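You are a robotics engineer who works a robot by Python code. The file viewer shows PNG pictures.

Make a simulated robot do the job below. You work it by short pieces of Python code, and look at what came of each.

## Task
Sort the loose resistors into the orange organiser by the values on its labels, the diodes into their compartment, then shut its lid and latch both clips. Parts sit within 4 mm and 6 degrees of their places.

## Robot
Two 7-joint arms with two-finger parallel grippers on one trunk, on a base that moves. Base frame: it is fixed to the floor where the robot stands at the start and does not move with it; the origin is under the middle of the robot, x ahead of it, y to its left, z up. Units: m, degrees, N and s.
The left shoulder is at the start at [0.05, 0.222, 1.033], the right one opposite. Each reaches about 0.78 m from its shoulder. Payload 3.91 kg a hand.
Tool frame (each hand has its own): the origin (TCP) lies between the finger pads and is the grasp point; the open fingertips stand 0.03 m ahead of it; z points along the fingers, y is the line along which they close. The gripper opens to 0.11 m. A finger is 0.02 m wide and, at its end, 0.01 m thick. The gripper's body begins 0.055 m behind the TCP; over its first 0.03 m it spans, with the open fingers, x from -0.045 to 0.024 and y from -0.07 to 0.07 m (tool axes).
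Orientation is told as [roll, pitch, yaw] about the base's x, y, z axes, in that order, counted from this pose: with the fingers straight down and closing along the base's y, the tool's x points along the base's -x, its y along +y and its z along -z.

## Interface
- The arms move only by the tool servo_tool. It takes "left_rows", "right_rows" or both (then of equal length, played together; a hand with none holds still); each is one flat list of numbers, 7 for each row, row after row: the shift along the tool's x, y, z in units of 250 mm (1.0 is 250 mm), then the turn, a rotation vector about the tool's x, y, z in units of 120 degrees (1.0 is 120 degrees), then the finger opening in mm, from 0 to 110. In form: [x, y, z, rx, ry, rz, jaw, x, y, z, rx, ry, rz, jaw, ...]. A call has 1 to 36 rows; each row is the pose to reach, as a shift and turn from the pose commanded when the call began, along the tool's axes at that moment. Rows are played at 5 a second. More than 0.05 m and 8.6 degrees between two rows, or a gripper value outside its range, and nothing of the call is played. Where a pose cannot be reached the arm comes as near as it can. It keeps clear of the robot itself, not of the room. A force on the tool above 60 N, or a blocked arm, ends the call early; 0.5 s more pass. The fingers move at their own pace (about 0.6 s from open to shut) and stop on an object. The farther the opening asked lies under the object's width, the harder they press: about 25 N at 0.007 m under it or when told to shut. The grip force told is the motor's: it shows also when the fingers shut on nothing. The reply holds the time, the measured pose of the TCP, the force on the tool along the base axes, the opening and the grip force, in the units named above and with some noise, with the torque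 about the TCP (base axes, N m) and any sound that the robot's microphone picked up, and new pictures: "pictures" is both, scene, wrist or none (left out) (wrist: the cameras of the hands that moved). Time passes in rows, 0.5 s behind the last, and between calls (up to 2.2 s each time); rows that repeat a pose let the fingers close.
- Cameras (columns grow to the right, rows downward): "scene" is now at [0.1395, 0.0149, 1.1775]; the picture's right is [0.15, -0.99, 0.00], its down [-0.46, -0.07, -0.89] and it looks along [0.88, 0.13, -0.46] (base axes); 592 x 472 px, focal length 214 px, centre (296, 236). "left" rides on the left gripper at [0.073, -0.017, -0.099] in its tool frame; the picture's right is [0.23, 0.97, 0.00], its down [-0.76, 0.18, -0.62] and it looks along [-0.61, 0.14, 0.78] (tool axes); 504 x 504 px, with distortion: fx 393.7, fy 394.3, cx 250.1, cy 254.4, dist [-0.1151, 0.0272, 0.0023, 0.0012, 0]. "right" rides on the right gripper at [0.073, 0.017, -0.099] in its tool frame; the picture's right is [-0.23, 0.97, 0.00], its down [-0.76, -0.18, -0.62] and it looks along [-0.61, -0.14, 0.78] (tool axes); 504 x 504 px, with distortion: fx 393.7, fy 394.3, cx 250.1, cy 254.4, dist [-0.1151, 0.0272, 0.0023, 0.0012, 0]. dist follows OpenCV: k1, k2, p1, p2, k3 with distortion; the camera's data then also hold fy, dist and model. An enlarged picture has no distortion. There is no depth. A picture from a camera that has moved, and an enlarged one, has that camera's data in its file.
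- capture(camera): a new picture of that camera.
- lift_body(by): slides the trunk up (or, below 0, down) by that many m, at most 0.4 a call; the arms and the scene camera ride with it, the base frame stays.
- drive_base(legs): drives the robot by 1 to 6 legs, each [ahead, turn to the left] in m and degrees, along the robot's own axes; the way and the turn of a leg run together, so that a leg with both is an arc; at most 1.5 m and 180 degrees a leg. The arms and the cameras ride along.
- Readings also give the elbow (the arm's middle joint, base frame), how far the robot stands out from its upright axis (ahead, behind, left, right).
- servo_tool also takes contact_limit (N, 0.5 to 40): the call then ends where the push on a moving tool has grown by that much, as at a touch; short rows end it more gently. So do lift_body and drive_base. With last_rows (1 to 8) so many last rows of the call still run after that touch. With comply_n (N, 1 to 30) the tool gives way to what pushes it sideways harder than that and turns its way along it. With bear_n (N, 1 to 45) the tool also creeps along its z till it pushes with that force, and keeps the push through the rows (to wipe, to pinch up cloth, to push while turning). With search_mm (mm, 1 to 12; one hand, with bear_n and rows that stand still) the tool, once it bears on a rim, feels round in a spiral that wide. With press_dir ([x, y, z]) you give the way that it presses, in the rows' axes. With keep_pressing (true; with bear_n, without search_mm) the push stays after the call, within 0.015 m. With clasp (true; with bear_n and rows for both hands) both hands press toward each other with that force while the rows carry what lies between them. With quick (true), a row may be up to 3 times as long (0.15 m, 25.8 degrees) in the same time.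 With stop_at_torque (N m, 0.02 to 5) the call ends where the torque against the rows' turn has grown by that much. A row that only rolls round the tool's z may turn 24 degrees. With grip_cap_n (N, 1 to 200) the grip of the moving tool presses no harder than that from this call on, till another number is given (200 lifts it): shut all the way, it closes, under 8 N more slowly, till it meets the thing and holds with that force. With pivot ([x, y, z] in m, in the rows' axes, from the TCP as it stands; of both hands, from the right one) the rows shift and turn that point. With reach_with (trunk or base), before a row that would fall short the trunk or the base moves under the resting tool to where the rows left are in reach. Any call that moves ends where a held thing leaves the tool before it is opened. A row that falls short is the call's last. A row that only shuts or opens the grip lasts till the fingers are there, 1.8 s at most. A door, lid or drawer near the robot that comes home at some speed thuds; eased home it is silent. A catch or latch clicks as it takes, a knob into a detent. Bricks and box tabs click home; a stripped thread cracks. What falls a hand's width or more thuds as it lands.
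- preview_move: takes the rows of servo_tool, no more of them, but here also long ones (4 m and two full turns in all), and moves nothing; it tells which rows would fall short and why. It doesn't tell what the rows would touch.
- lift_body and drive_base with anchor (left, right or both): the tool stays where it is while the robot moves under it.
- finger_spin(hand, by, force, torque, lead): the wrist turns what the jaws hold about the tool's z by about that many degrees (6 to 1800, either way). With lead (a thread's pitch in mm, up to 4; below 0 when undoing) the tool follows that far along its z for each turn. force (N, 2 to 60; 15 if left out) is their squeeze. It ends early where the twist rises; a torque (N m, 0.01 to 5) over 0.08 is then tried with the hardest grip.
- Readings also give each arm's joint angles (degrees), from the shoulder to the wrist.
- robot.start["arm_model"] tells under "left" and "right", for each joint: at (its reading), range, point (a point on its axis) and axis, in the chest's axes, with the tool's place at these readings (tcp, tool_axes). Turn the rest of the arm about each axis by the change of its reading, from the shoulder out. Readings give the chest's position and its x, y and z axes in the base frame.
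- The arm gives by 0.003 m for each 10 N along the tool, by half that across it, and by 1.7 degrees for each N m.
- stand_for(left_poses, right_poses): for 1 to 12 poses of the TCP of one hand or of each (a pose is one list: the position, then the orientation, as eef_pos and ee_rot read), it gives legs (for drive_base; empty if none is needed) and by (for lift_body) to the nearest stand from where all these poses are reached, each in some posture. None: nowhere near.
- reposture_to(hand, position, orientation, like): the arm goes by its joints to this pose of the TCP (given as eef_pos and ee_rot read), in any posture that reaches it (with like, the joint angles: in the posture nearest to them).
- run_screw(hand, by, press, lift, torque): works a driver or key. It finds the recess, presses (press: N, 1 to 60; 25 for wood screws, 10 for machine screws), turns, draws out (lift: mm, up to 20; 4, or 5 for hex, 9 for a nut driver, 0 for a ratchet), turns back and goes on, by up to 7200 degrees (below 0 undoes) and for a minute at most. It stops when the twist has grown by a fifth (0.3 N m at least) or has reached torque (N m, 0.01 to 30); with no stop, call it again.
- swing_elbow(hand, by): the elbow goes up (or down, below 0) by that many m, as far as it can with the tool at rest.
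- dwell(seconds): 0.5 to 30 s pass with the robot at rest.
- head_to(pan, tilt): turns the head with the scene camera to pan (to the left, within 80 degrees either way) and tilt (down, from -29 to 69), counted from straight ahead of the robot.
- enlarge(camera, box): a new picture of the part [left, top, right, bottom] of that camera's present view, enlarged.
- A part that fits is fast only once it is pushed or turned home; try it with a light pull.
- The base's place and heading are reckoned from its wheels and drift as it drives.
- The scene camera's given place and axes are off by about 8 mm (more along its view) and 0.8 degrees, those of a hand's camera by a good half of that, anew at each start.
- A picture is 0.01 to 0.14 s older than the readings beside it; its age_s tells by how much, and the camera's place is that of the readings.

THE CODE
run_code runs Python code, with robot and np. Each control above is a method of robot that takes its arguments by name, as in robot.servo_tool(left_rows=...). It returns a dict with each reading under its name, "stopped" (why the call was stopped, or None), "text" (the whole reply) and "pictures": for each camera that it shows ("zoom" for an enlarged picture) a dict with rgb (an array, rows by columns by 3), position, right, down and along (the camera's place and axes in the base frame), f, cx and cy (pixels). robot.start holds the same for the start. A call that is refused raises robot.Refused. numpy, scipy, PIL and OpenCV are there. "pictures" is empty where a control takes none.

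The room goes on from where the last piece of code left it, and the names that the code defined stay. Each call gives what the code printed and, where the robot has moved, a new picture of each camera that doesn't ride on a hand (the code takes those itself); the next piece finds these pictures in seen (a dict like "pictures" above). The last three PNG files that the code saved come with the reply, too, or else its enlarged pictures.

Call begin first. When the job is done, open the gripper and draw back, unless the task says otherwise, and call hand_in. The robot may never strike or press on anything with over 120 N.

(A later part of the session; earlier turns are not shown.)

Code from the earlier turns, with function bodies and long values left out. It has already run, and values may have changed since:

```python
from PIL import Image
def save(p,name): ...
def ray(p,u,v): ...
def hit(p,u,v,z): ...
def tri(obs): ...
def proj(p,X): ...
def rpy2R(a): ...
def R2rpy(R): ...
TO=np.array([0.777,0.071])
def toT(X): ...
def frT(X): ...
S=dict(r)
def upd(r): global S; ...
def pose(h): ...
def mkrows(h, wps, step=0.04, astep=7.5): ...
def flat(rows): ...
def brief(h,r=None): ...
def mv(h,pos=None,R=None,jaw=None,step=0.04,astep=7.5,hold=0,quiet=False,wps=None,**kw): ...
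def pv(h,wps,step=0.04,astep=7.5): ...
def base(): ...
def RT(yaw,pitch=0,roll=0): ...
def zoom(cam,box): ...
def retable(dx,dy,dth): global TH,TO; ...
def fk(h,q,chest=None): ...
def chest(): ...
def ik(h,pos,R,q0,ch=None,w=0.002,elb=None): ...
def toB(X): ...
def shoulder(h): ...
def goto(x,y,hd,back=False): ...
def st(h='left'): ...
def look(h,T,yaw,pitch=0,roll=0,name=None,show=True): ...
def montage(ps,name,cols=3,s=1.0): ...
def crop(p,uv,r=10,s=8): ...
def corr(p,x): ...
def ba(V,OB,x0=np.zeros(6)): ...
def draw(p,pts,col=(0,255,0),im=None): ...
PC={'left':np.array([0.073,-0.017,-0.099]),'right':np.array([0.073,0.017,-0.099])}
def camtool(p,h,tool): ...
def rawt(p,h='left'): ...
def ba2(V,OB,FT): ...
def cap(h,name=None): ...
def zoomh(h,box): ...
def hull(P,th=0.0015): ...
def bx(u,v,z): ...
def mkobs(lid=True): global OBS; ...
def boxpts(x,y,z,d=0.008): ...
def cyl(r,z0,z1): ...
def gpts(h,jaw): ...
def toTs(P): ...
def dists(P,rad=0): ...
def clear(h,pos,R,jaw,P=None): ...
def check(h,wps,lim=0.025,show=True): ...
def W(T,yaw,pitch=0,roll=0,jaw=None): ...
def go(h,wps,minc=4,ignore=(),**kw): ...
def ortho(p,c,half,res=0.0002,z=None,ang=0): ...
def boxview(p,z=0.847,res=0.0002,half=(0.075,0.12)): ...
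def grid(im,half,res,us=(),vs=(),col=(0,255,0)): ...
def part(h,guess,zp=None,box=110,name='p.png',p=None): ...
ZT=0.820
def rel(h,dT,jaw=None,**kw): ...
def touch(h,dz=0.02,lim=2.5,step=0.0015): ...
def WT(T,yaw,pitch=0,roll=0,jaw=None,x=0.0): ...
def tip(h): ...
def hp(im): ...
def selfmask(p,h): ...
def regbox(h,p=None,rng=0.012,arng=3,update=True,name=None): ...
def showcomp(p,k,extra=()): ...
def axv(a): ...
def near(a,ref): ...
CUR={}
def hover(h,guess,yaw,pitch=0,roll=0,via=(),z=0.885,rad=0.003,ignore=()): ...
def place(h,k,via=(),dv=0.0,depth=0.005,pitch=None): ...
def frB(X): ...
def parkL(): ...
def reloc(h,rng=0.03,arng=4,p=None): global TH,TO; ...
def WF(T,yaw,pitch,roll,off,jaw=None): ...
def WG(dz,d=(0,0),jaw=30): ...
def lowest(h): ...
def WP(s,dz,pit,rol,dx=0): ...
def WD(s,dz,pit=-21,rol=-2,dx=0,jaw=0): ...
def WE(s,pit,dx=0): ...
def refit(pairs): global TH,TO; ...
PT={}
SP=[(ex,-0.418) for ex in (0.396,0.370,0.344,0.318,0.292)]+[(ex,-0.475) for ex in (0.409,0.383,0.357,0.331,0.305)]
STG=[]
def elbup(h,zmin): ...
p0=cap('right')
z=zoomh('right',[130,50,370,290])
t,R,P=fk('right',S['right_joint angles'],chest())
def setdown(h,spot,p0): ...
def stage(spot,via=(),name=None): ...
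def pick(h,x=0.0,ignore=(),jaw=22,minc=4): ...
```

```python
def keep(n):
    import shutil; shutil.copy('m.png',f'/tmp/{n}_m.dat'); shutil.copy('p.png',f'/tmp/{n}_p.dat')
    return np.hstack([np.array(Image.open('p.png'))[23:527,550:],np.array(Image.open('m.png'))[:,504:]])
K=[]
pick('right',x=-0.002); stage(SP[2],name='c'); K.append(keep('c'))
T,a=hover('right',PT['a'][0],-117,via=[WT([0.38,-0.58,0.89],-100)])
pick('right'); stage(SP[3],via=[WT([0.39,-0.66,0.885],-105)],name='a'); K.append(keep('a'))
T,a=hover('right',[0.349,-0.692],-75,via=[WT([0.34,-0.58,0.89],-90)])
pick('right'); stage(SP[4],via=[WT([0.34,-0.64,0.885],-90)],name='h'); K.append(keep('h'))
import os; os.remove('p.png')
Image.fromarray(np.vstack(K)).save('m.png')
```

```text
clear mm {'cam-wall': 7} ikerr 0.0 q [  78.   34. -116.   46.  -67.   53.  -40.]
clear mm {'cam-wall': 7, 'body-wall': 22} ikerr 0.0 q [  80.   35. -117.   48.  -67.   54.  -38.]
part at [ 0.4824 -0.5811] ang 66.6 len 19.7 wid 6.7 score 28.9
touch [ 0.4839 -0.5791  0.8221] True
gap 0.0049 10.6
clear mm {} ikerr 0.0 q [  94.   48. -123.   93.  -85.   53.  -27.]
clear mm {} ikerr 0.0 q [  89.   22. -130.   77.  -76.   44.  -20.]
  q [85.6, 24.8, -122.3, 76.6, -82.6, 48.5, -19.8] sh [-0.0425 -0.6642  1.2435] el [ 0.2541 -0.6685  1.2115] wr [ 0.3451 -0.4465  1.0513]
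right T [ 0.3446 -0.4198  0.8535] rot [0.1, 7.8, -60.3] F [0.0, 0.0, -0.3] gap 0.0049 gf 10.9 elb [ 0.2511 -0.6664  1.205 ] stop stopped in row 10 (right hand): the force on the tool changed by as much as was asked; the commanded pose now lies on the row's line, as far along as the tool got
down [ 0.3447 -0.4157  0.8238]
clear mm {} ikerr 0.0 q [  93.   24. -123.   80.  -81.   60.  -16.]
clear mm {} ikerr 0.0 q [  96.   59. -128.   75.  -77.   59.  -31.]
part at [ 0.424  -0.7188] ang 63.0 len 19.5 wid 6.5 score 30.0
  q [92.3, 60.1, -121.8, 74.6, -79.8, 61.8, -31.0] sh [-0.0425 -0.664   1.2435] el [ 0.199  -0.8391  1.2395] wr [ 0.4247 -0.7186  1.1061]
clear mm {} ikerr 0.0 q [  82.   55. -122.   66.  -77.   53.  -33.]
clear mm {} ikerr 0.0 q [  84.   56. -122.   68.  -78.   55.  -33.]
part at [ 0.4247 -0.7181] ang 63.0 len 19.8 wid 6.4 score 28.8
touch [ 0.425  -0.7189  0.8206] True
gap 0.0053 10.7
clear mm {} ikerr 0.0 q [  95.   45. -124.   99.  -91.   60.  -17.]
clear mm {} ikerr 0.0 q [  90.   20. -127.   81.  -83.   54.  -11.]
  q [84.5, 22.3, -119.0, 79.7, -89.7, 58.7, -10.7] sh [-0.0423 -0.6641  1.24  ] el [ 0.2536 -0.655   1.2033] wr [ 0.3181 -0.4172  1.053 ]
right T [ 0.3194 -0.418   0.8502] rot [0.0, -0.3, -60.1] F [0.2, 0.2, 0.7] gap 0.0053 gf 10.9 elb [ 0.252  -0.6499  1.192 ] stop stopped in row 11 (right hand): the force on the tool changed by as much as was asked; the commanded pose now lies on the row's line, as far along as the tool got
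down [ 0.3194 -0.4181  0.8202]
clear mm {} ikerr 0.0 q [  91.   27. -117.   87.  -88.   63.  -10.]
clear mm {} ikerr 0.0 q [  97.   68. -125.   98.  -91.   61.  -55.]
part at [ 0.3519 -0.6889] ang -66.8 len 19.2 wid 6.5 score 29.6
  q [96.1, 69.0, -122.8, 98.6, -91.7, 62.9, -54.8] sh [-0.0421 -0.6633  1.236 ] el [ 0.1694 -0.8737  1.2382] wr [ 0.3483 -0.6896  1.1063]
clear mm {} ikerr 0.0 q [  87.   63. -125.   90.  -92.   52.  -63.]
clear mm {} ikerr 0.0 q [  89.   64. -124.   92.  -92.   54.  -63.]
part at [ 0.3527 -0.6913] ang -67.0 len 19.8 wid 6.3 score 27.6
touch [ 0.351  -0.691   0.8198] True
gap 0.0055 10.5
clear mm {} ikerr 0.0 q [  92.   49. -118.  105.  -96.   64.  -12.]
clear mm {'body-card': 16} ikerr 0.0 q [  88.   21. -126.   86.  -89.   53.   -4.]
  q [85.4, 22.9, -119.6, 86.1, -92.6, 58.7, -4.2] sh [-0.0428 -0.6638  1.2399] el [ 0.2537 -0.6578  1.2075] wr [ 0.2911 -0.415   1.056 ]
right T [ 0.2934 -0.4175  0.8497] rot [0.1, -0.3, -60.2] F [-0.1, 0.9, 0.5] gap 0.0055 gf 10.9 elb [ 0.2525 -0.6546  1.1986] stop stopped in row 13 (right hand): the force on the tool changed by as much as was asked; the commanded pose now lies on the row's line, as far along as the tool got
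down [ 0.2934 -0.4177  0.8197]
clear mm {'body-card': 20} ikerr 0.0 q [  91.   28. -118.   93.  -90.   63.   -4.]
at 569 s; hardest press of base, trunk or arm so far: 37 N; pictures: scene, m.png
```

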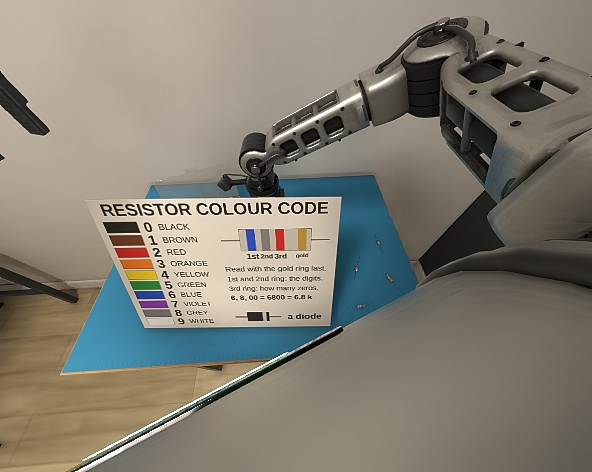

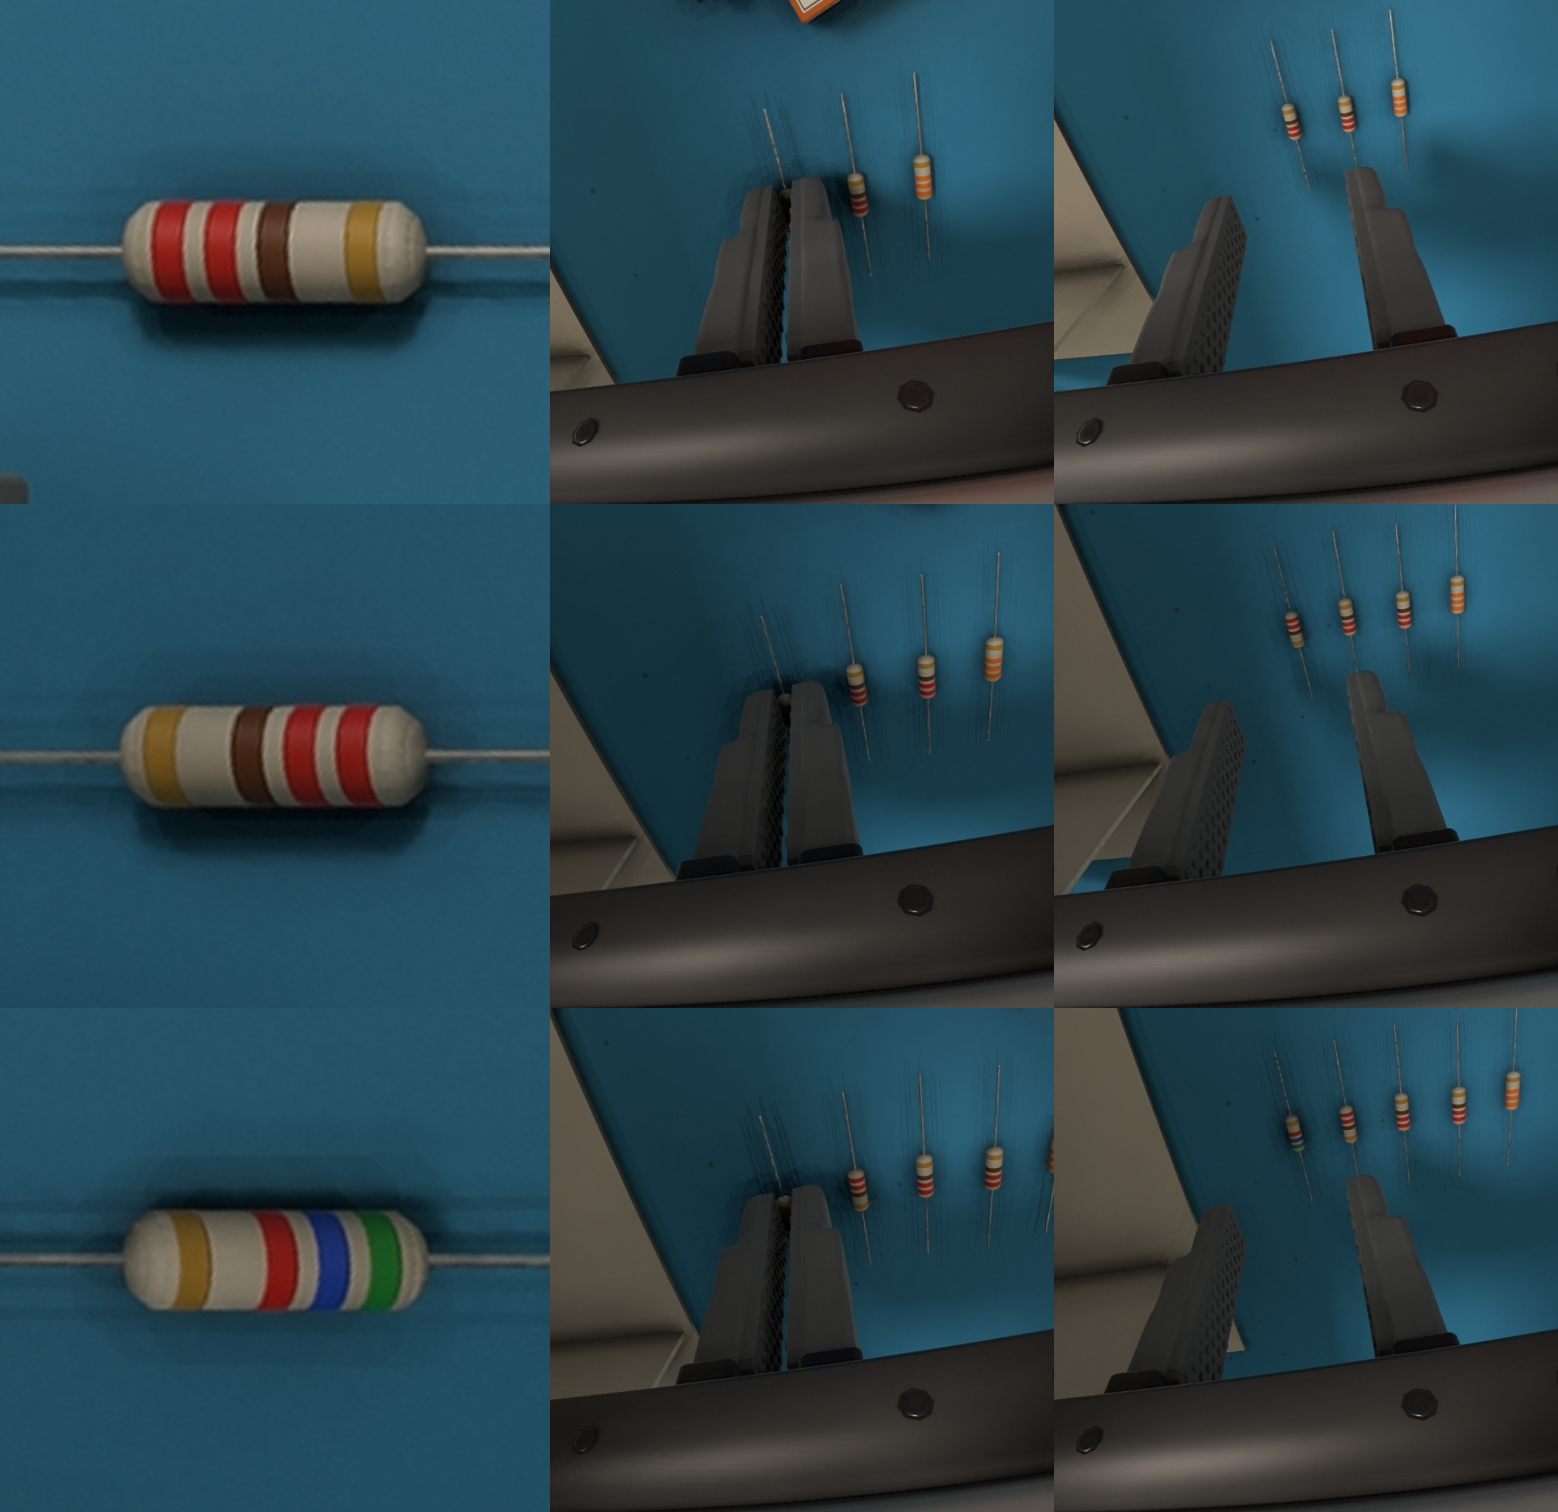

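```python
K=[]
T,a=hover('right',[0.262,-0.731],5,via=[WT([0.32,-0.56,0.89],-90),WT([0.31,-0.69,0.89],-70)])
pick('right'); stage((0.423,-0.425),via=[WT([0.32,-0.70,0.885],-70),WT([0.36,-0.62,0.885],-90)],name='j'); K.append(keep('j'))
T,a=hover('right',[0.149,-0.729],20,via=[WT([0.36,-0.56,0.89],-90),WT([0.30,-0.71,0.89],-50)])
pick('right'); stage(SP[6],via=[WT([0.30,-0.71,0.885],-50),WT([0.35,-0.62,0.885],-90)],name='k'); K.append(keep('k'))
T,a=hover('right',[0.184,-0.651],-25,via=[WT([0.36,-0.56,0.89],-90),WT([0.30,-0.70,0.89],-50),WT([0.2,-0.70,0.89],-25)])
check('right',[WT([*T,0.82],a)],lim=0.04)
K.append(keep('l')); os.remove('p.png')
Image.fromarray(np.vstack(K)).save('m.png')
```

```text
clear mm {} ikerr 0.0 q [ 102.   87. -130.  117. -103.   64. -131.]
part at [ 0.2626 -0.7297] ang 4.9 len 19.9 wid 6.3 score 30.0
  q [92.9, 87.2, -121.3, 117.5, -104.0, 65.3, -130.4] sh [-0.042  -0.6638  1.2413] el [ 0.0934 -0.9294  1.2325] wr [ 0.2606 -0.7309  1.1063]
clear mm {} ikerr 0.0 q [  85.   79. -126.  109. -108.   52. -127.]
clear mm {} ikerr 0.0 q [  86.   81. -125.  111. -107.   54. -128.]
part at [ 0.2619 -0.7302] ang 4.8 len 20.1 wid 6.3 score 29.9
touch [ 0.263  -0.7305  0.8201] True
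gap 0.0055 10.6
clear mm {} ikerr 0.0 q [  84.   38. -109.   67.  -85.   68.  -40.]
clear mm {} ikerr 0.0 q [  86.    9. -138.   45.  -54.   55.  -43.]
  q [80.6, 12.7, -120.4, 43.2, -71.2, 61.4, -41.3] sh [-0.0427 -0.6641  1.2422] el [ 0.2443 -0.6069  1.1841] wr [ 0.4261 -0.4261  1.0517]
right T [ 0.4233 -0.4263  0.8516] rot [0.1, 0.0, -60.3] F [0.5, 0.1, -0.2] gap 0.0055 gf 10.8 elb [ 0.2398 -0.6049  1.1777] stop stopped in row 12 (right hand): the force on the tool changed by as much as was asked; the commanded pose now lies on the row's line, as far along as the tool got
down [ 0.4233 -0.4263  0.8216]
clear mm {} ikerr 0.0 q [  89.   19. -121.   55.  -72.   64.  -36.]
clear mm {} ikerr 0.0 q [ 103.  104. -139.  139. -120.   70. -138.]
part at [ 0.149  -0.7263] ang 24.7 len 19.5 wid 6.5 score 30.0
  q [83.1, 101.0, -121.2, 138.6, -119.4, 64.7, -135.3] sh [-0.0425 -0.664   1.242 ] el [ 0.0242 -0.9547  1.2365] wr [ 0.1493 -0.7301  1.1054]
clear mm {} ikerr 0.0 q [  77.   89. -129.  130. -130.   53. -129.]
clear mm {} ikerr 0.0 q [  78.   92. -128.  132. -128.   55. -131.]
part at [ 0.148 -0.727] ang 24.5 len 20.0 wid 6.5 score 30.0
touch [ 0.1504 -0.7258  0.8211] True
gap 0.0055 10.2
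clear mm {} ikerr 0.0 q [  84.   43. -107.   80.  -91.   69.  -31.]
clear mm {} ikerr 0.0 q [  91.   23. -135.   70.  -70.   50.  -30.]
  q [87.1, 25.9, -125.1, 70.0, -79.0, 55.0, -27.7] sh [-0.0426 -0.664   1.2409] el [ 0.2544 -0.6744  1.2154] wr [ 0.3829 -0.4726  1.0539]
right T [ 0.3827 -0.476   0.8519] rot [0.2, 0.0, -60.1] F [-0.8, 0.7, 0.1] gap 0.0055 gf 10.9 elb [ 0.2505 -0.676   1.21  ] stop stopped in row 11 (right hand): the force on the tool changed by as much as was asked; the commanded pose now lies on the row's line, as far along as the tool got
down [ 0.3828 -0.476   0.8219]
clear mm {} ikerr 0.0 q [  94.   31. -124.   78.  -78.   59.  -27.]
clear mm {'cam-card': 10, 'body-card': 15, 'fore-card': 24, 'wrist-card': 25} ikerr 0.0 q [ 104.   76. -140.  134. -115.   62.  -71.]
part at [ 0.1857 -0.6488] ang -25.4 len 19.8 wid 6.3 score 30.0
  q [92.5, 78.7, -126.2, 135.1, -115.1, 66.8, -72.6] sh [-0.0426 -0.6645  1.2386] el [ 0.1297 -0.9078  1.2299] wr [ 0.1824 -0.6518  1.1076]
clear mm {'cam-card': -2, 'body-card': 13, 'wrist-card': 23, 'fore-card': 23, 'fing-card': 39} ikerr 0.0 q [  82.   70. -129.  126. -124.   56.  -66.]
at 625 s; hardest press of base, trunk or arm so far: 37 N; pictures: scene, m.png
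```

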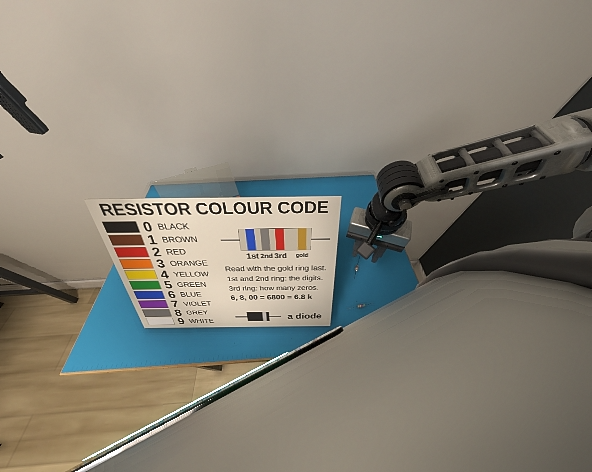

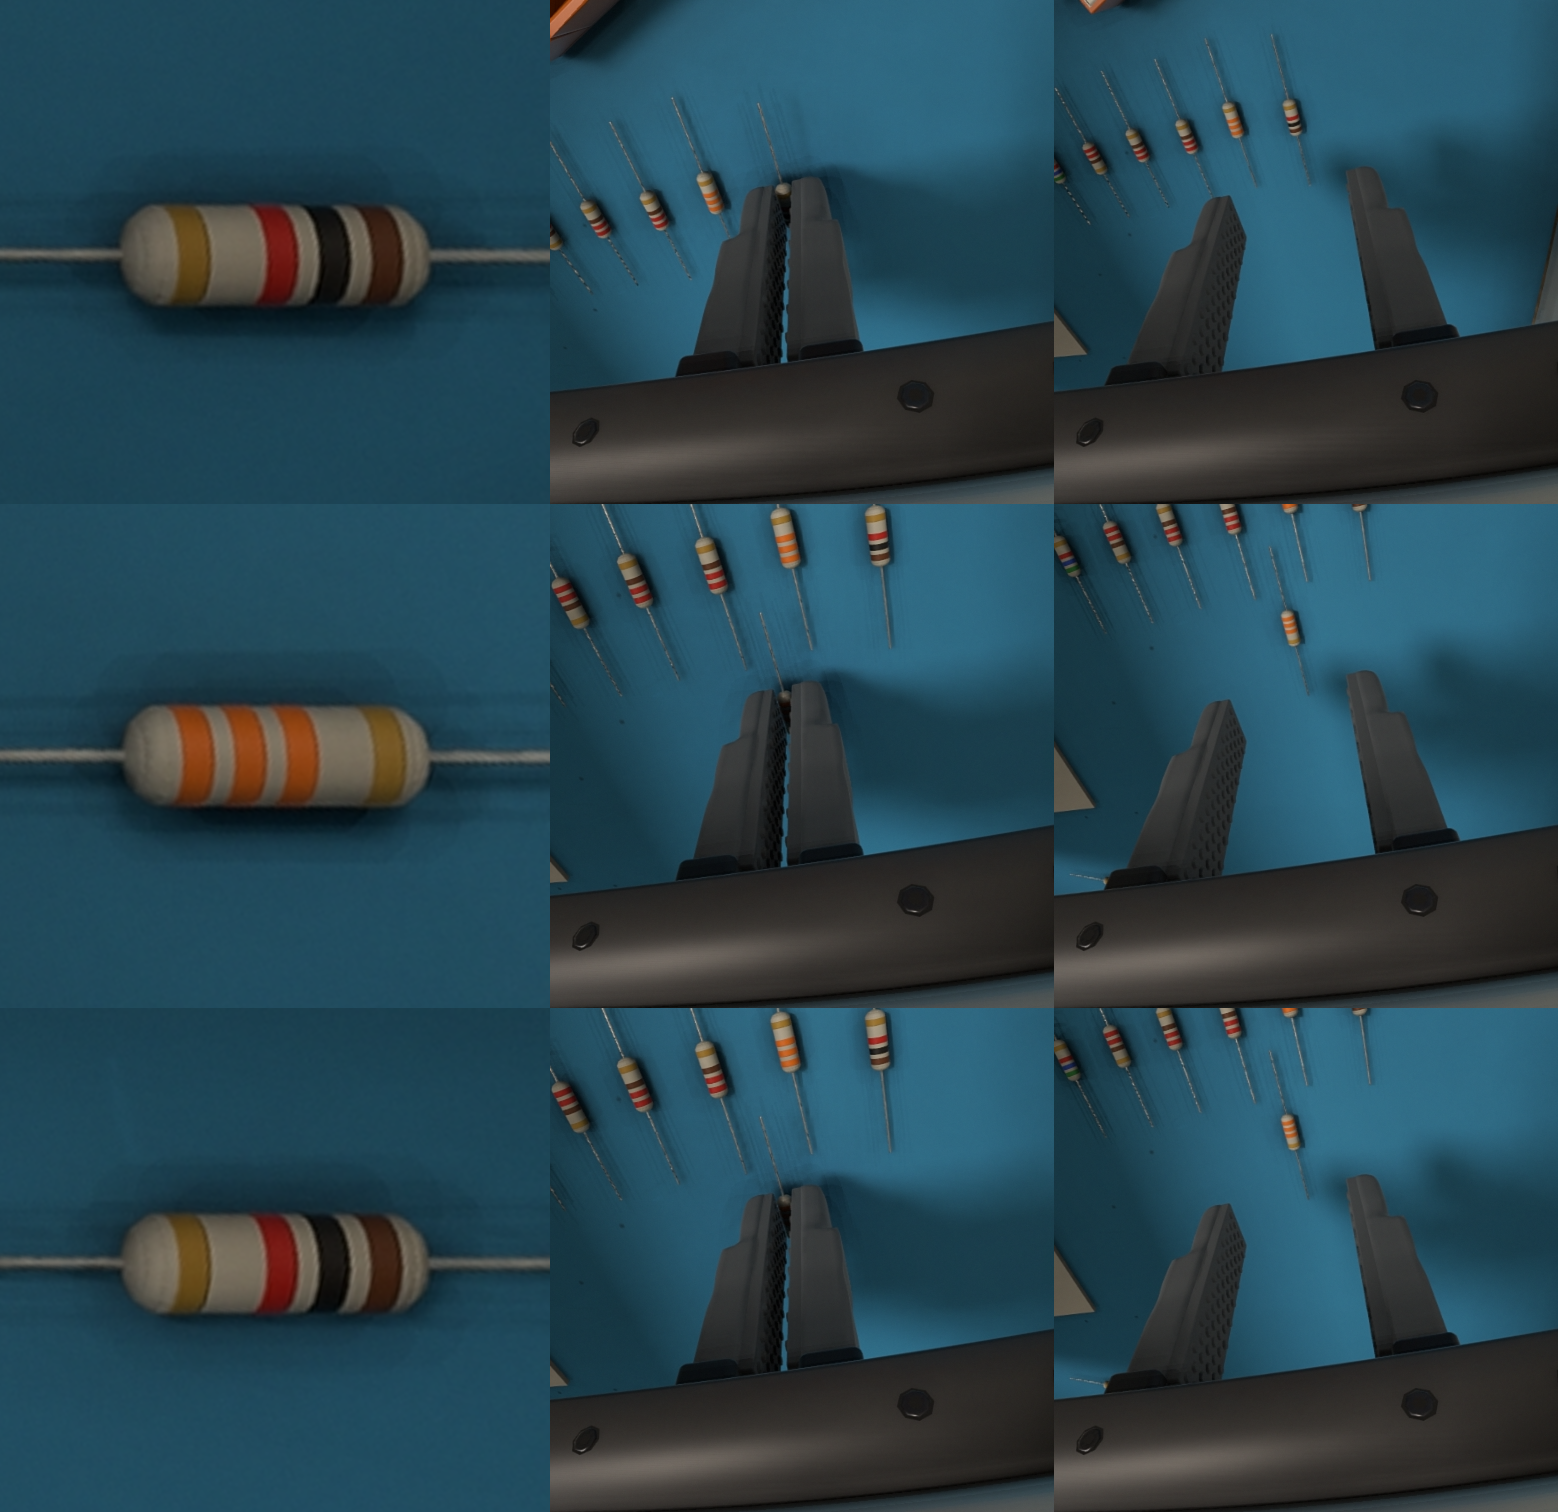

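```python
T,a=hover('right',T,-205,via=[WT([0.22,-0.74,0.885],-25),WT([0.22,-0.74,0.885],-120),WT([0.22,-0.72,0.885],-205)])
pick('right'); stage(SP[7],via=[WT([0.25,-0.69,0.885],-190),WT([0.34,-0.62,0.885],-110)],name='l'); Image.fromarray(keep('l')).save('m.png'); os.remove('p.png')
```

```text
clear mm {'body-card': 12, 'fore-card': 22, 'wrist-card': 23, 'cam-card': 23} ikerr 0.0 q [  94.   77. -128.  134. -115.   66.  108.]
part at [ 0.1859 -0.6495] ang -25.3 len 19.6 wid 6.3 score 30.0
  q [85.5, 77.6, -119.9, 133.9, -116.0, 66.8, 107.7] sh [-0.0424 -0.6646  1.2421] el [ 0.1343 -0.9045  1.2258] wr [ 0.1847 -0.6476  1.1042]
clear mm {'body-card': 11} ikerr 0.0 q [  77.   71. -123.  125. -124.   57.  112.]
clear mm {'body-card': 12, 'fore-card': 21, 'wrist-card': 22} ikerr 0.0 q [  79.   72. -123.  127. -123.   59.  111.]
part at [ 0.1851 -0.6497] ang -25.3 len 20.2 wid 6.3 score 30.0
touch [ 0.1862 -0.6501  0.8209] True
gap 0.0054 11.0
clear mm {'body-card': 22} ikerr 0.0 q [  87.   45. -112.   88.  -92.   66.  -25.]
clear mm {} ikerr 0.0 q [  93.   25. -135.   78.  -75.   48.  -22.]
  q [87.5, 28.9, -124.9, 78.4, -84.4, 54.1, -21.1] sh [-0.0422 -0.6646  1.2421] el [ 0.254  -0.6904  1.2189] wr [ 0.3561 -0.4781  1.0522]
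right T [ 0.3577 -0.4754  0.8534] rot [-0.4, -0.1, -60.3] F [0.5, 0.6, 0.5] gap 0.0054 gf 11.0 elb [ 0.2521 -0.6866  1.2153] stop stopped in row 8 (right hand): the force on the tool changed by as much as was asked; the commanded pose now lies on the row's line, as far along as the tool got
down [ 0.3575 -0.4754  0.8234]
clear mm {} ikerr 0.0 q [  94.   33. -124.   85.  -83.   59.  -20.]
at 653 s; hardest press of base, trunk or arm so far: 37 N; pictures: scene, m.png
```

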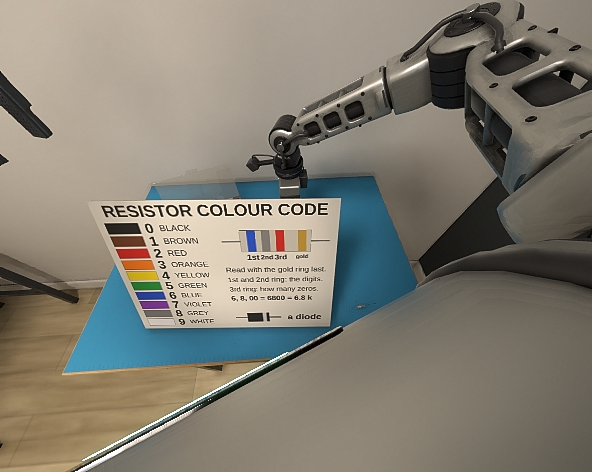

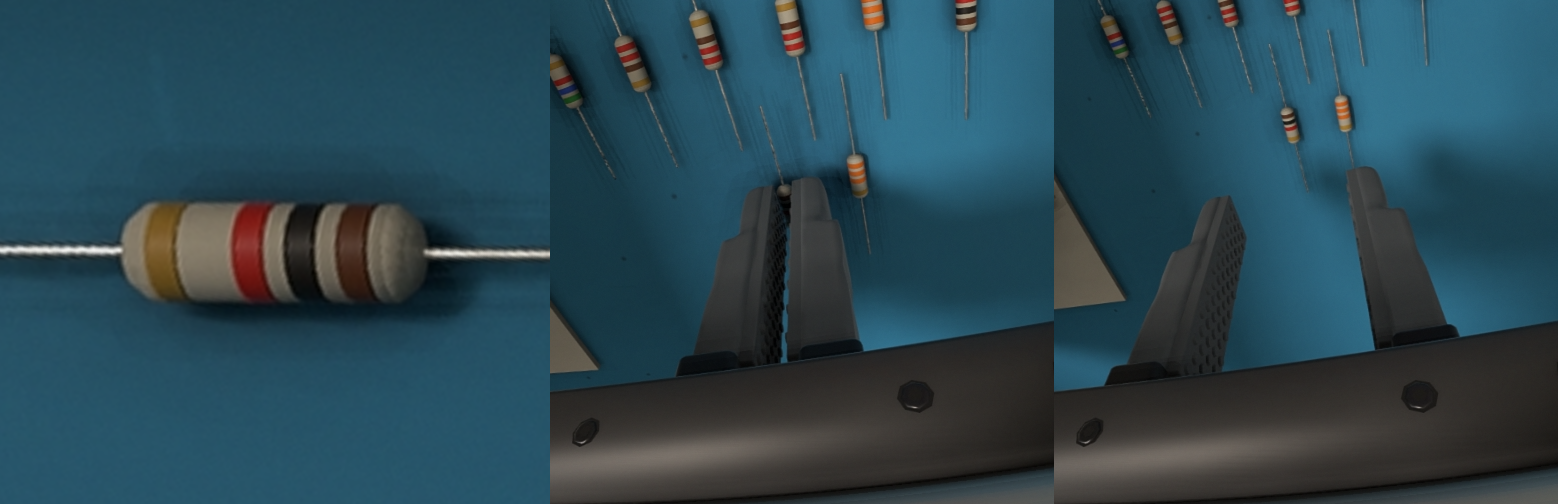

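```python
go('right',[WT([0.34,-0.56,0.89],-90),WT([0.28,-0.71,0.89],-120)],quiet=True)
r=upd(robot.drive_base(legs=[[0,-17]],anchor='right')); print(base(),r['stopped'],shoulder('right')); st('right')
go('right',[WT([0.17,-0.72,0.89],-180,jaw=80)],hold=2,quiet=True); p=cap('right','l.png')
print('card corners',toT(hit(p,*proj(p,frT([.219,-.571,.82])),.82)))
Tm,am=part('right',[0.083,-0.64],p=p,name='/tmp/x.jpg'); Td,ad=part('right',[0.046,-0.737],p=p,name='/tmp/x.jpg')
save({'rgb':draw(p,[frT(q) for q in([.219,-.571,.82],[.048,-.568,.82],[-.008,-.805,.82])])},'l.png')
for yaw in (near(am,-260),near(am,-80)): check('right',[WT([0.12,-0.72,0.885],yaw),WT([*Tm,0.885],yaw),WT([*Tm,0.82],yaw)],lim=0.04)
```

```text
clear mm {} ikerr 0.0 q [ 106.   80. -135.  114. -100.   62.   -3.]
[-0.1692 -0.4743  3.4781] None [-0.1042 -0.692   1.2385]
  q [93.6, 52.3, -119.9, 100.4, -92.6, 63.2, -7.9] sh [-0.1042 -0.6922  1.2385] el [ 0.105  -0.9048  1.2408] wr [ 0.2795 -0.7164  1.1092]
clear mm {} ikerr 0.0 q [  92.   66. -122.  125. -107.   66.   66.]
card corners [ 0.219 -0.571  0.82 ]
part at [ 0.0845 -0.6387] ang -83.5 len 20.8 wid 8.6 score 19.3
part at [ 0.044  -0.7356] ang 58.1 len 10.1 wid 6.7 score 21.1
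clear mm {'body-card': 19, 'wrist-card': 31} ikerr 0.0 q [  52.   54.  -99.  130. -134.   76.  171.]
clear mm {'cam-card': -8, 'wrist-card': 31, 'body-card': 33} ikerr 0.0 q [  79.   46. -129.  130. -131.   62.    5.]
at 661 s; hardest press of base, trunk or arm so far: 37 N; pictures: scene, l.png
```

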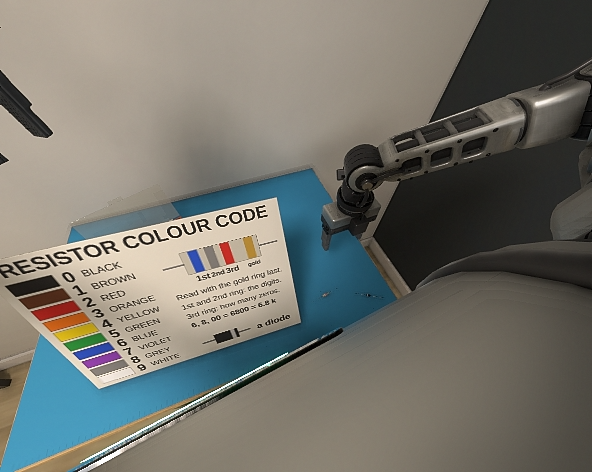

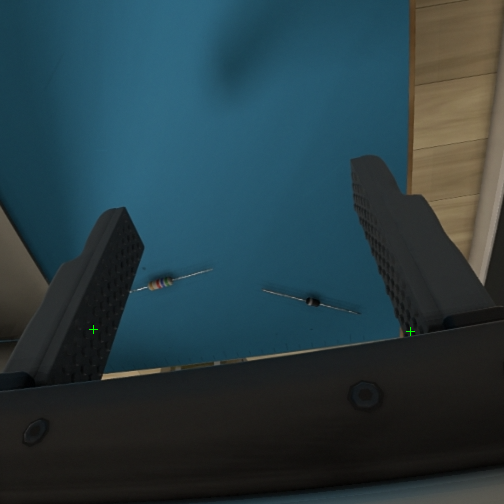

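```python
T,a=hover('right',Td,near(ad,-120),via=[WT([0.10,-0.74,0.88],-130)],z=0.87,rad=0.0026)
pick('right')
go('right',[WT([0.15,-0.73,0.87],-110),WT([0.31,-0.66,0.885],-90),WT([0.33,-0.54,0.885],-90)],step=0.03,quiet=True); st('right')
elbup('right',1.28); st('right')
for s in (SP[9],SP[8]): check('right',[WT([*s,0.865],-90),WT([*s,0.82],-90)],lim=0.05)
```

```text
clear mm {} ikerr 0.0037 q [  53.   83.  -99.  144. -132.   69.   15.]
part at [ 0.0429 -0.735 ] ang 58.4 len 10.6 wid 5.5 score 30.0
  q [85.4, 82.4, -130.5, 144.3, -129.5, 66.5, 17.0] sh [-0.1044 -0.6926  1.2358] el [-0.0336 -0.9819  1.2184] wr [ 0.0513 -0.7376  1.0903]
clear mm {} ikerr 0.0 q [  77.   75. -134.  138. -140.   59.   24.]
clear mm {} ikerr 0.0 q [  79.   77. -133.  140. -138.   61.   22.]
part at [ 0.0438 -0.7353] ang 58.2 len 10.6 wid 5.4 score 30.0
touch [ 0.0455 -0.7356  0.8208] True
gap 0.0045 10.4
clear mm {} ikerr 0.0 q [  84.   22. -106.   78.  -92.   71.  -29.]
  q [83.6, 21.6, -105.9, 78.3, -92.7, 71.2, -28.3] sh [-0.1042 -0.693   1.237 ] el [ 0.1823 -0.7676  1.1999] wr [ 0.33   -0.5384  1.1052]
  q [100.4, 12.6, -134.0, 78.2, -67.3, 52.9, -33.1] sh [-0.1058 -0.6934  1.234 ] el [ 0.188  -0.7266  1.2734] wr [ 0.33   -0.5399  1.1053]
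clear mm {'fore-card': 15, 'body-card': 31, 'wrist-card': 49} ikerr 0.0 q [  91.    1. -135.   69.  -69.   49.  -26.]
clear mm {'fore-card': 21} ikerr 0.0 q [  88.   -0. -133.   61.  -67.   52.  -33.]
at 676 s; hardest press of base, trunk or arm so far: 37 N; pictures: scene, p.png
```

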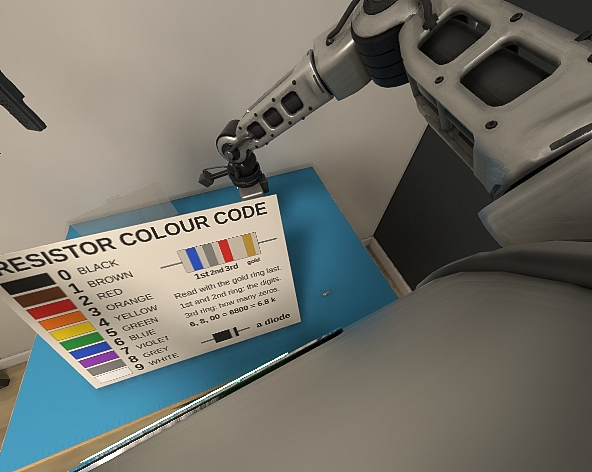

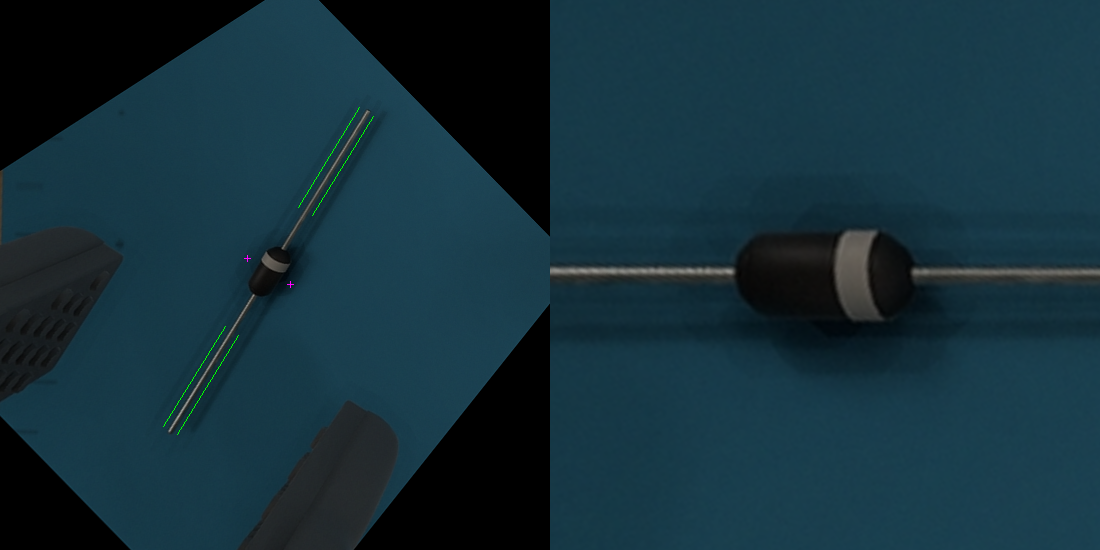

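```python
r=upd(robot.drive_base(legs=[[0,16]],anchor='right')); print(base(),r['stopped'],shoulder('right')); st('right')
def fixrow(known):
    global TO
    p=cap('right'); d=[]
    for s in known:
        T,a=part('right',s,p=p,name='/tmp/x.jpg'); d.append(T-np.array(s))
    d=np.mean(d,0); print('shift',d); assert np.linalg.norm(d)<0.011; TO=frT(d)
go('right',[WT([0.315,-0.48,0.885],-90)],hold=2,quiet=True)
fixrow([(0.3575,-0.4754),(0.3828,-0.476)])
stage(SP[9],name='d2')
```

```text
[-0.1707 -0.4774 19.9781] None [-0.0458 -0.6662  1.2343]
  q [109.1, 32.8, -145.1, 96.7, -74.3, 45.6, -21.4] sh [-0.0457 -0.6664  1.2343] el [ 0.2389 -0.7242  1.3026] wr [ 0.3306 -0.5353  1.1046]
clear mm {} ikerr 0.0 q [ 107.   24. -142.   95.  -73.   46.  -14.]
part at [ 0.3584 -0.4765] ang 89.9 len 19.6 wid 6.8 score 15.3
part at [ 0.3843 -0.4765] ang 90.0 len 19.6 wid 7.0 score 16.4
shift [ 0.0012 -0.0008]
clear mm {} ikerr 0.0 q [ 106.   40. -137.  101.  -84.   52.  -16.]
clear mm {} ikerr 0.0 q [  92.   29. -129.   91.  -89.   52.   -9.]
  q [88.5, 31.4, -123.0, 91.3, -92.3, 55.9, -8.9] sh [-0.0464 -0.6647  1.2291] el [ 0.2484 -0.7072  1.2113] wr [ 0.3054 -0.4742  1.0507]
right T [ 0.3041 -0.4757  0.8497] rot [0.0, 0.3, -60.3] F [0.0, -0.5, 0.5] gap 0.0045 gf 10.3 elb [ 0.2487 -0.7052  1.205 ] stop stopped in row 11 (right hand): the force on the tool changed by as much as was asked; the commanded pose now lies on the row's line, as far along as the tool got
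down [ 0.3041 -0.4756  0.8197]
clear mm {} ikerr 0.0 q [  95.   36. -121.   98.  -89.   62.   -9.]
at 690 s; hardest press of base, trunk or arm so far: 37 N; pictures: scene, m.png
```

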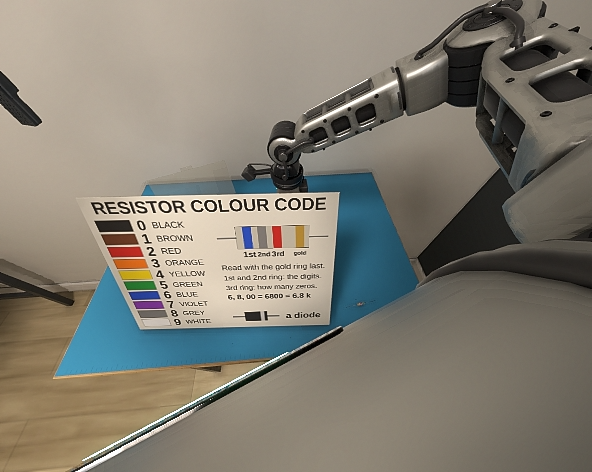

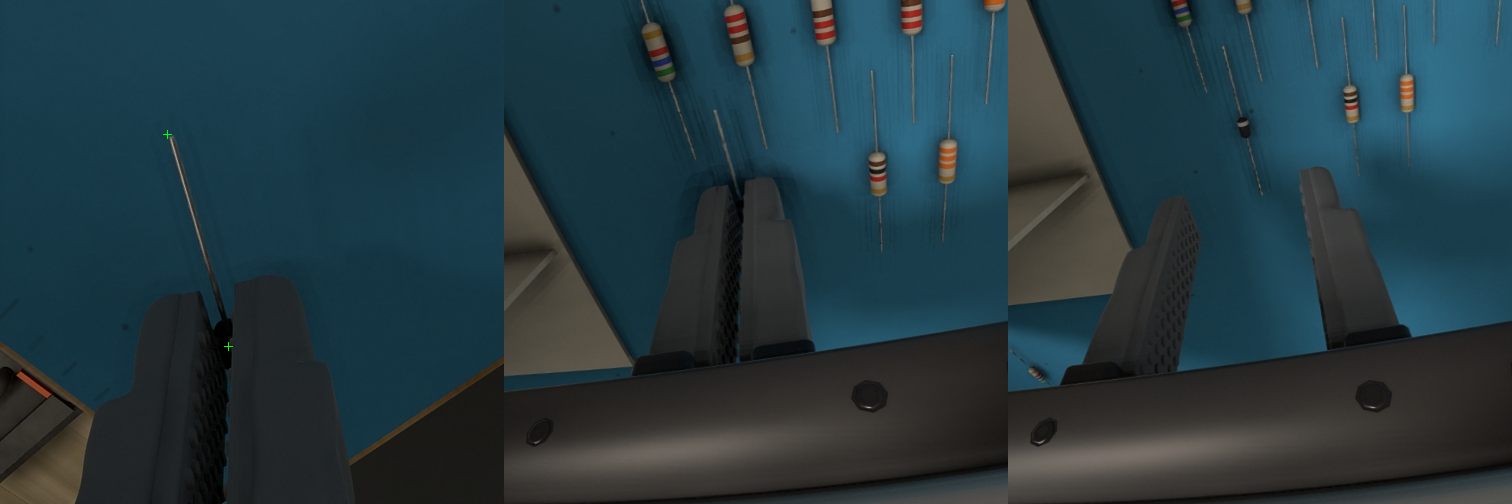

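```python
go('right',[WT([0.32,-0.56,0.89],-90),WT([0.28,-0.71,0.89],-120)],quiet=True)
r=upd(robot.drive_base(legs=[[0,-22]],anchor='right')); print(base(),r['stopped'],shoulder('right')); st('right')
go('right',[WT([0.17,-0.72,0.88],-200,jaw=40),WT([0.11,-0.69,0.875],-245)],hold=2,quiet=True); st('right')
T,a=part('right',Tm); a=near(a,-260)
check('right',[WT([*T,0.86],a),WT([*T,0.82],a)],lim=0.04); print(pv('right',[WT([*T,0.86],a),WT([*T,0.825],a)]))
```

```text
clear mm {} ikerr 0.0 q [ 103.   80. -129.  115.  -99.   66.   -4.]
[-0.1707 -0.4724 -3.3219] None [-0.133  -0.6975  1.2265]
  q [91.7, 43.7, -114.8, 95.5, -91.1, 66.1, -10.3] sh [-0.133  -0.6977  1.2265] el [ 0.0829 -0.9036  1.2249] wr [ 0.2731 -0.72    1.1091]
clear mm {} ikerr 0.0 q [  83.   57. -114.  132. -114.   71.  141.]
  q [82.5, 57.0, -114.1, 131.8, -114.7, 70.7, 141.6] sh [-0.1325 -0.6983  1.2286] el [ 0.0276 -0.948   1.1973] wr [ 0.1085 -0.6907  1.0948]
part at [ 0.0803 -0.6407] ang -83.5 len 20.3 wid 6.4 score 30.0
clear mm {'body-card': 21, 'wrist-card': 35} ikerr 0.0 q [  68.   46. -112.  129. -127.   73.  172.]
every row is in reach
at 699 s; hardest press of base, trunk or arm so far: 37 N; pictures: scene, p.png
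```

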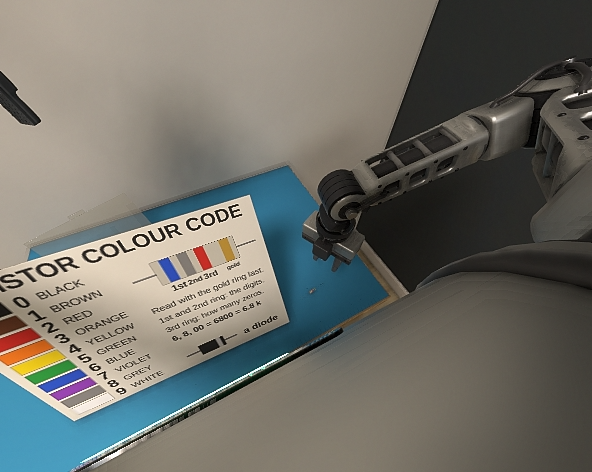

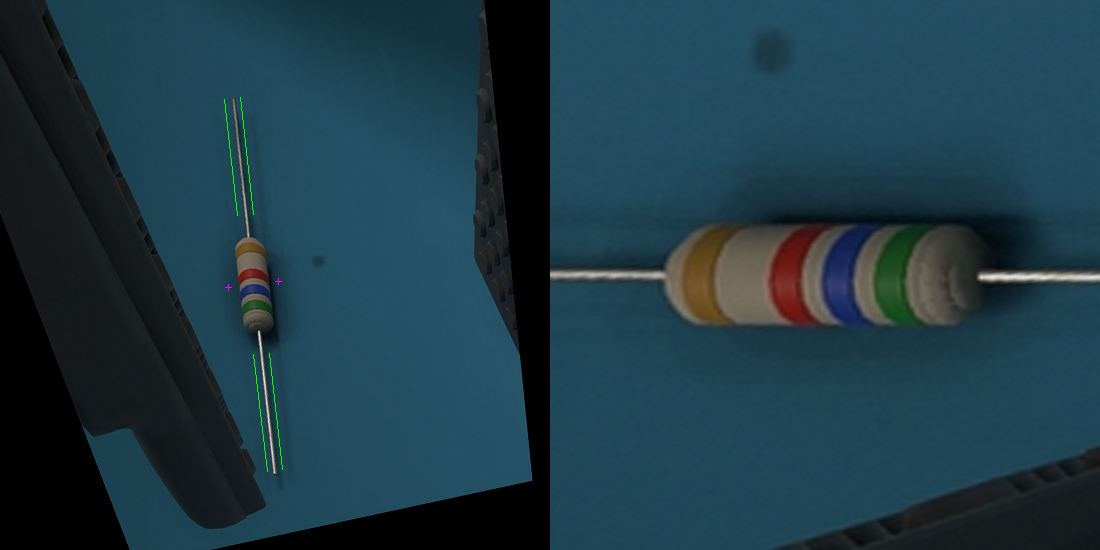

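```python
h='right'; CUR[h]=dict(T=T,a=a+9,pitch=0,roll=0,rad=0.003,x=0.0)
go(h,[WT([*T,0.865],a+9,jaw=24),WT([*T,ZT+0.013],a+9)],step=0.015,hold=1,quiet=True); st(h)
T2,a2=part(h,T,p=zoomh(h,[130,50,370,290]),name='/tmp/q.jpg'); assert np.linalg.norm(T2-T)<0.005
rows=mkrows(h,[WT([*T2,ZT+0.007],a+9),WT([*T2,ZT-0.008],a+9)],0.0015); r=upd(robot.servo_tool(right_rows=flat(rows),contact_limit=2.5)); print(tip(h),r['stopped'])
assert abs(tip(h)[2]-ZT)<0.0052
rel(h,[0,0,0.0003],jaw=0,hold=4,grip_cap_n=10); rel(h,[0,0,0.035],step=0.009)
CUR[h]['im']=zoomh(h,[130,50,370,290])['rgb']; assert S['right_finger_gap']>0.003
go(h,[WT([0.13,-0.70,0.875],-230),WT([0.27,-0.70,0.885],-140),WT([0.32,-0.62,0.885],-90)],step=0.03,quiet=True)
r=upd(robot.drive_base(legs=[[0,22]],anchor='right')); print(base(),r['stopped'],shoulder('right')); st('right')
go('right',[WT([0.33,-0.55,0.885],-90),WT([0.325,-0.48,0.885],-90)],hold=2,quiet=True)
fixrow([(0.3575,-0.4754),(0.3828,-0.476)])
stage(SP[8],name='m')
```

```text
clear mm {'body-card': 21} ikerr 0.0 q [  73.   46. -115.  130. -125.   72.  164.]
  q [75.0, 45.4, -115.7, 131.0, -123.2, 71.1, 164.3] sh [-0.1302 -0.6989  1.2231] el [ 0.0694 -0.9106  1.1573] wr [ 0.0847 -0.6415  1.0541]
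part at [ 0.082  -0.6391] ang -83.4 len 20.1 wid 6.3 score 30.0
[ 0.0823 -0.6392  0.8193] stopped in row 11 (right hand): the force on the tool changed by as much as was asked; the commanded pose now lies on the row's line, as far along as the tool got
right T [ 0.0824 -0.6393  0.8493] rot [0.1, -0.2, 135.2] F [-0.2, 0.0, 0.8] gap 0.0055 gf 10.9 elb [ 0.0615 -0.9124  1.1407] stop None
right T [ 0.0819 -0.6393  0.8857] rot [0.1, -0.2, 135.2] F [0.0, -0.7, -1.2] gap 0.0055 gf 10.4 elb [ 0.0636 -0.9195  1.1536] stop None
clear mm {} ikerr 0.0 q [  86.   25. -107.   80.  -90.   71.  -38.]
[-0.1709 -0.4732 19.2781] None [-0.0479 -0.6664  1.2214]
  q [89.1, 59.6, -111.6, 103.5, -96.0, 68.8, -26.4] sh [-0.0479 -0.6666  1.2214] el [ 0.1911 -0.8448  1.2114] wr [ 0.3241 -0.6126  1.1034]
clear mm {} ikerr 0.0 q [  87.   37. -108.   93.  -93.   70.  -14.]
part at [ 0.3575 -0.4746] ang 90.0 len 19.4 wid 6.8 score 18.8
part at [ 0.3833 -0.4747] ang -90.0 len 19.6 wid 6.8 score 17.9
shift [0.0002 0.001 ]
clear mm {} ikerr 0.0 q [  87.   46. -109.   94.  -94.   69.  -21.]
clear mm {} ikerr 0.0 q [  97.   25. -135.   85.  -78.   49.  -17.]
  q [91.0, 28.8, -124.8, 85.8, -85.8, 55.9, -15.7] sh [-0.0478 -0.6685  1.2183] el [ 0.2486 -0.7012  1.2115] wr [ 0.3303 -0.4757  1.0511]
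right T [ 0.3309 -0.4738  0.8502] rot [-0.2, 0.1, -60.2] F [-0.1, -0.3, 0.1] gap 0.0055 gf 10.4 elb [ 0.2495 -0.6935  1.2017] stop stopped in row 10 (right hand): the force on the tool changed by as much as was asked; the commanded pose now lies on the row's line, as far along as the tool got
down [ 0.3308 -0.4738  0.8202]
clear mm {} ikerr 0.0 q [  98.   33. -123.   92.  -84.   61.  -15.]
at 728 s; hardest press of base, trunk or arm so far: 37 N; pictures: scene, m.png
```

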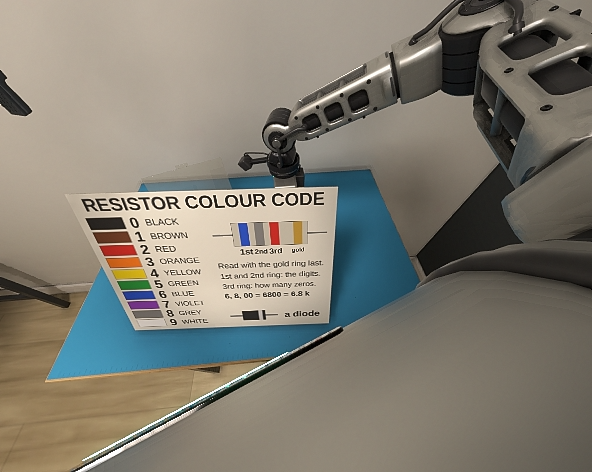

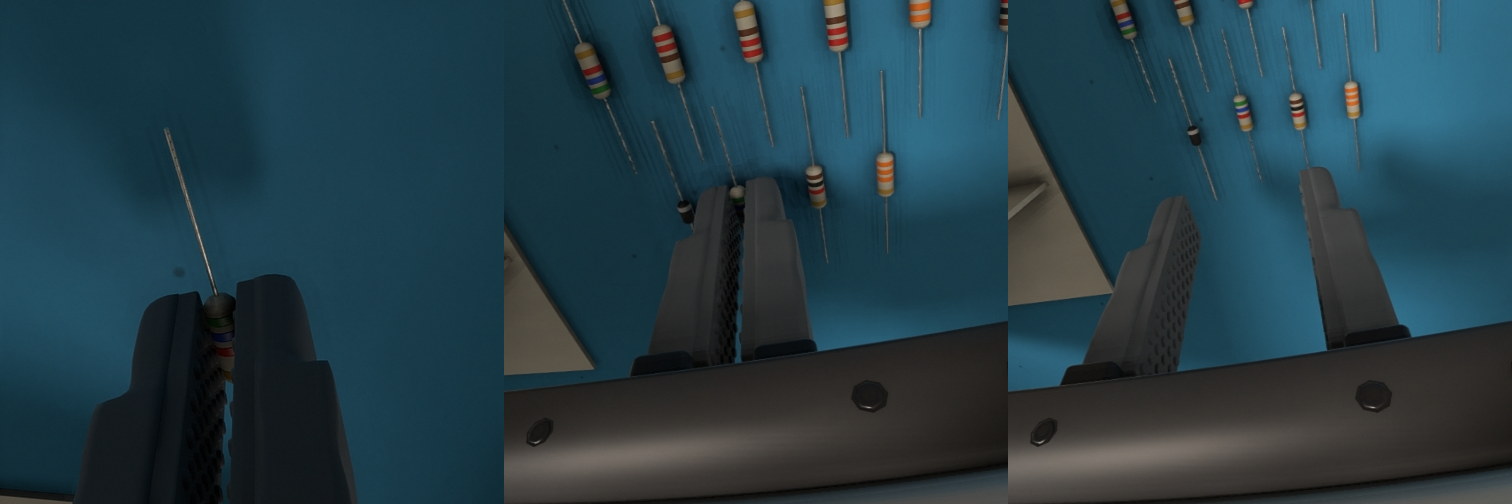

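```python
Q=[]
for T_,yaw in [([0.36,-0.55,0.93],-170),([0.36,-0.50,0.96],-225),([0.36,-0.56,1.1],-90),([0.30,-0.70,1.15],-10)]:
    go('right',[WT(T_,yaw,jaw=110)],hold=1,quiet=True); Q.append(cap('right'))
montage(Q,'m.png',cols=2)
hd=base()[2]
go('right',[(frB([0.40,-0.17,1.25]),RT(hd-10),60)],quiet=True); st('right'); print(S['stands out'],toB(S['left_eef_pos']),S['trunk travel left (down, up)'])
```

```text
clear mm {} ikerr 0.0 q [ 106.   43. -127.   94.  -79.   64.   54.]
clear mm {} ikerr 0.0 q [ 109.   35. -125.   90.  -73.   67.  111.]
clear mm {} ikerr 0.0 q [ 117.   48. -108.   92.  -72.   92.  -30.]
clear mm {} ikerr 0.0 q [ 126.   74. -102.  106.  -74.  109. -117.]
clear mm {} ikerr 0.0 q [ 125.   40.  -93.   97.  -61.  106. -110.]
  q [125.5, 40.2, -94.5, 97.4, -60.0, 104.8, -110.0] sh [-0.0482 -0.6677  1.2196] el [ 0.1958 -0.7696  1.3578] wr [ 0.2641 -0.5013  1.4394]
[0.478, 0.293, 0.438, 0.463] [0.4201 0.1411 1.2408] [-0.461, 0.022]
at 742 s; hardest press of base, trunk or arm so far: 37 N; pictures: scene, m.png
```

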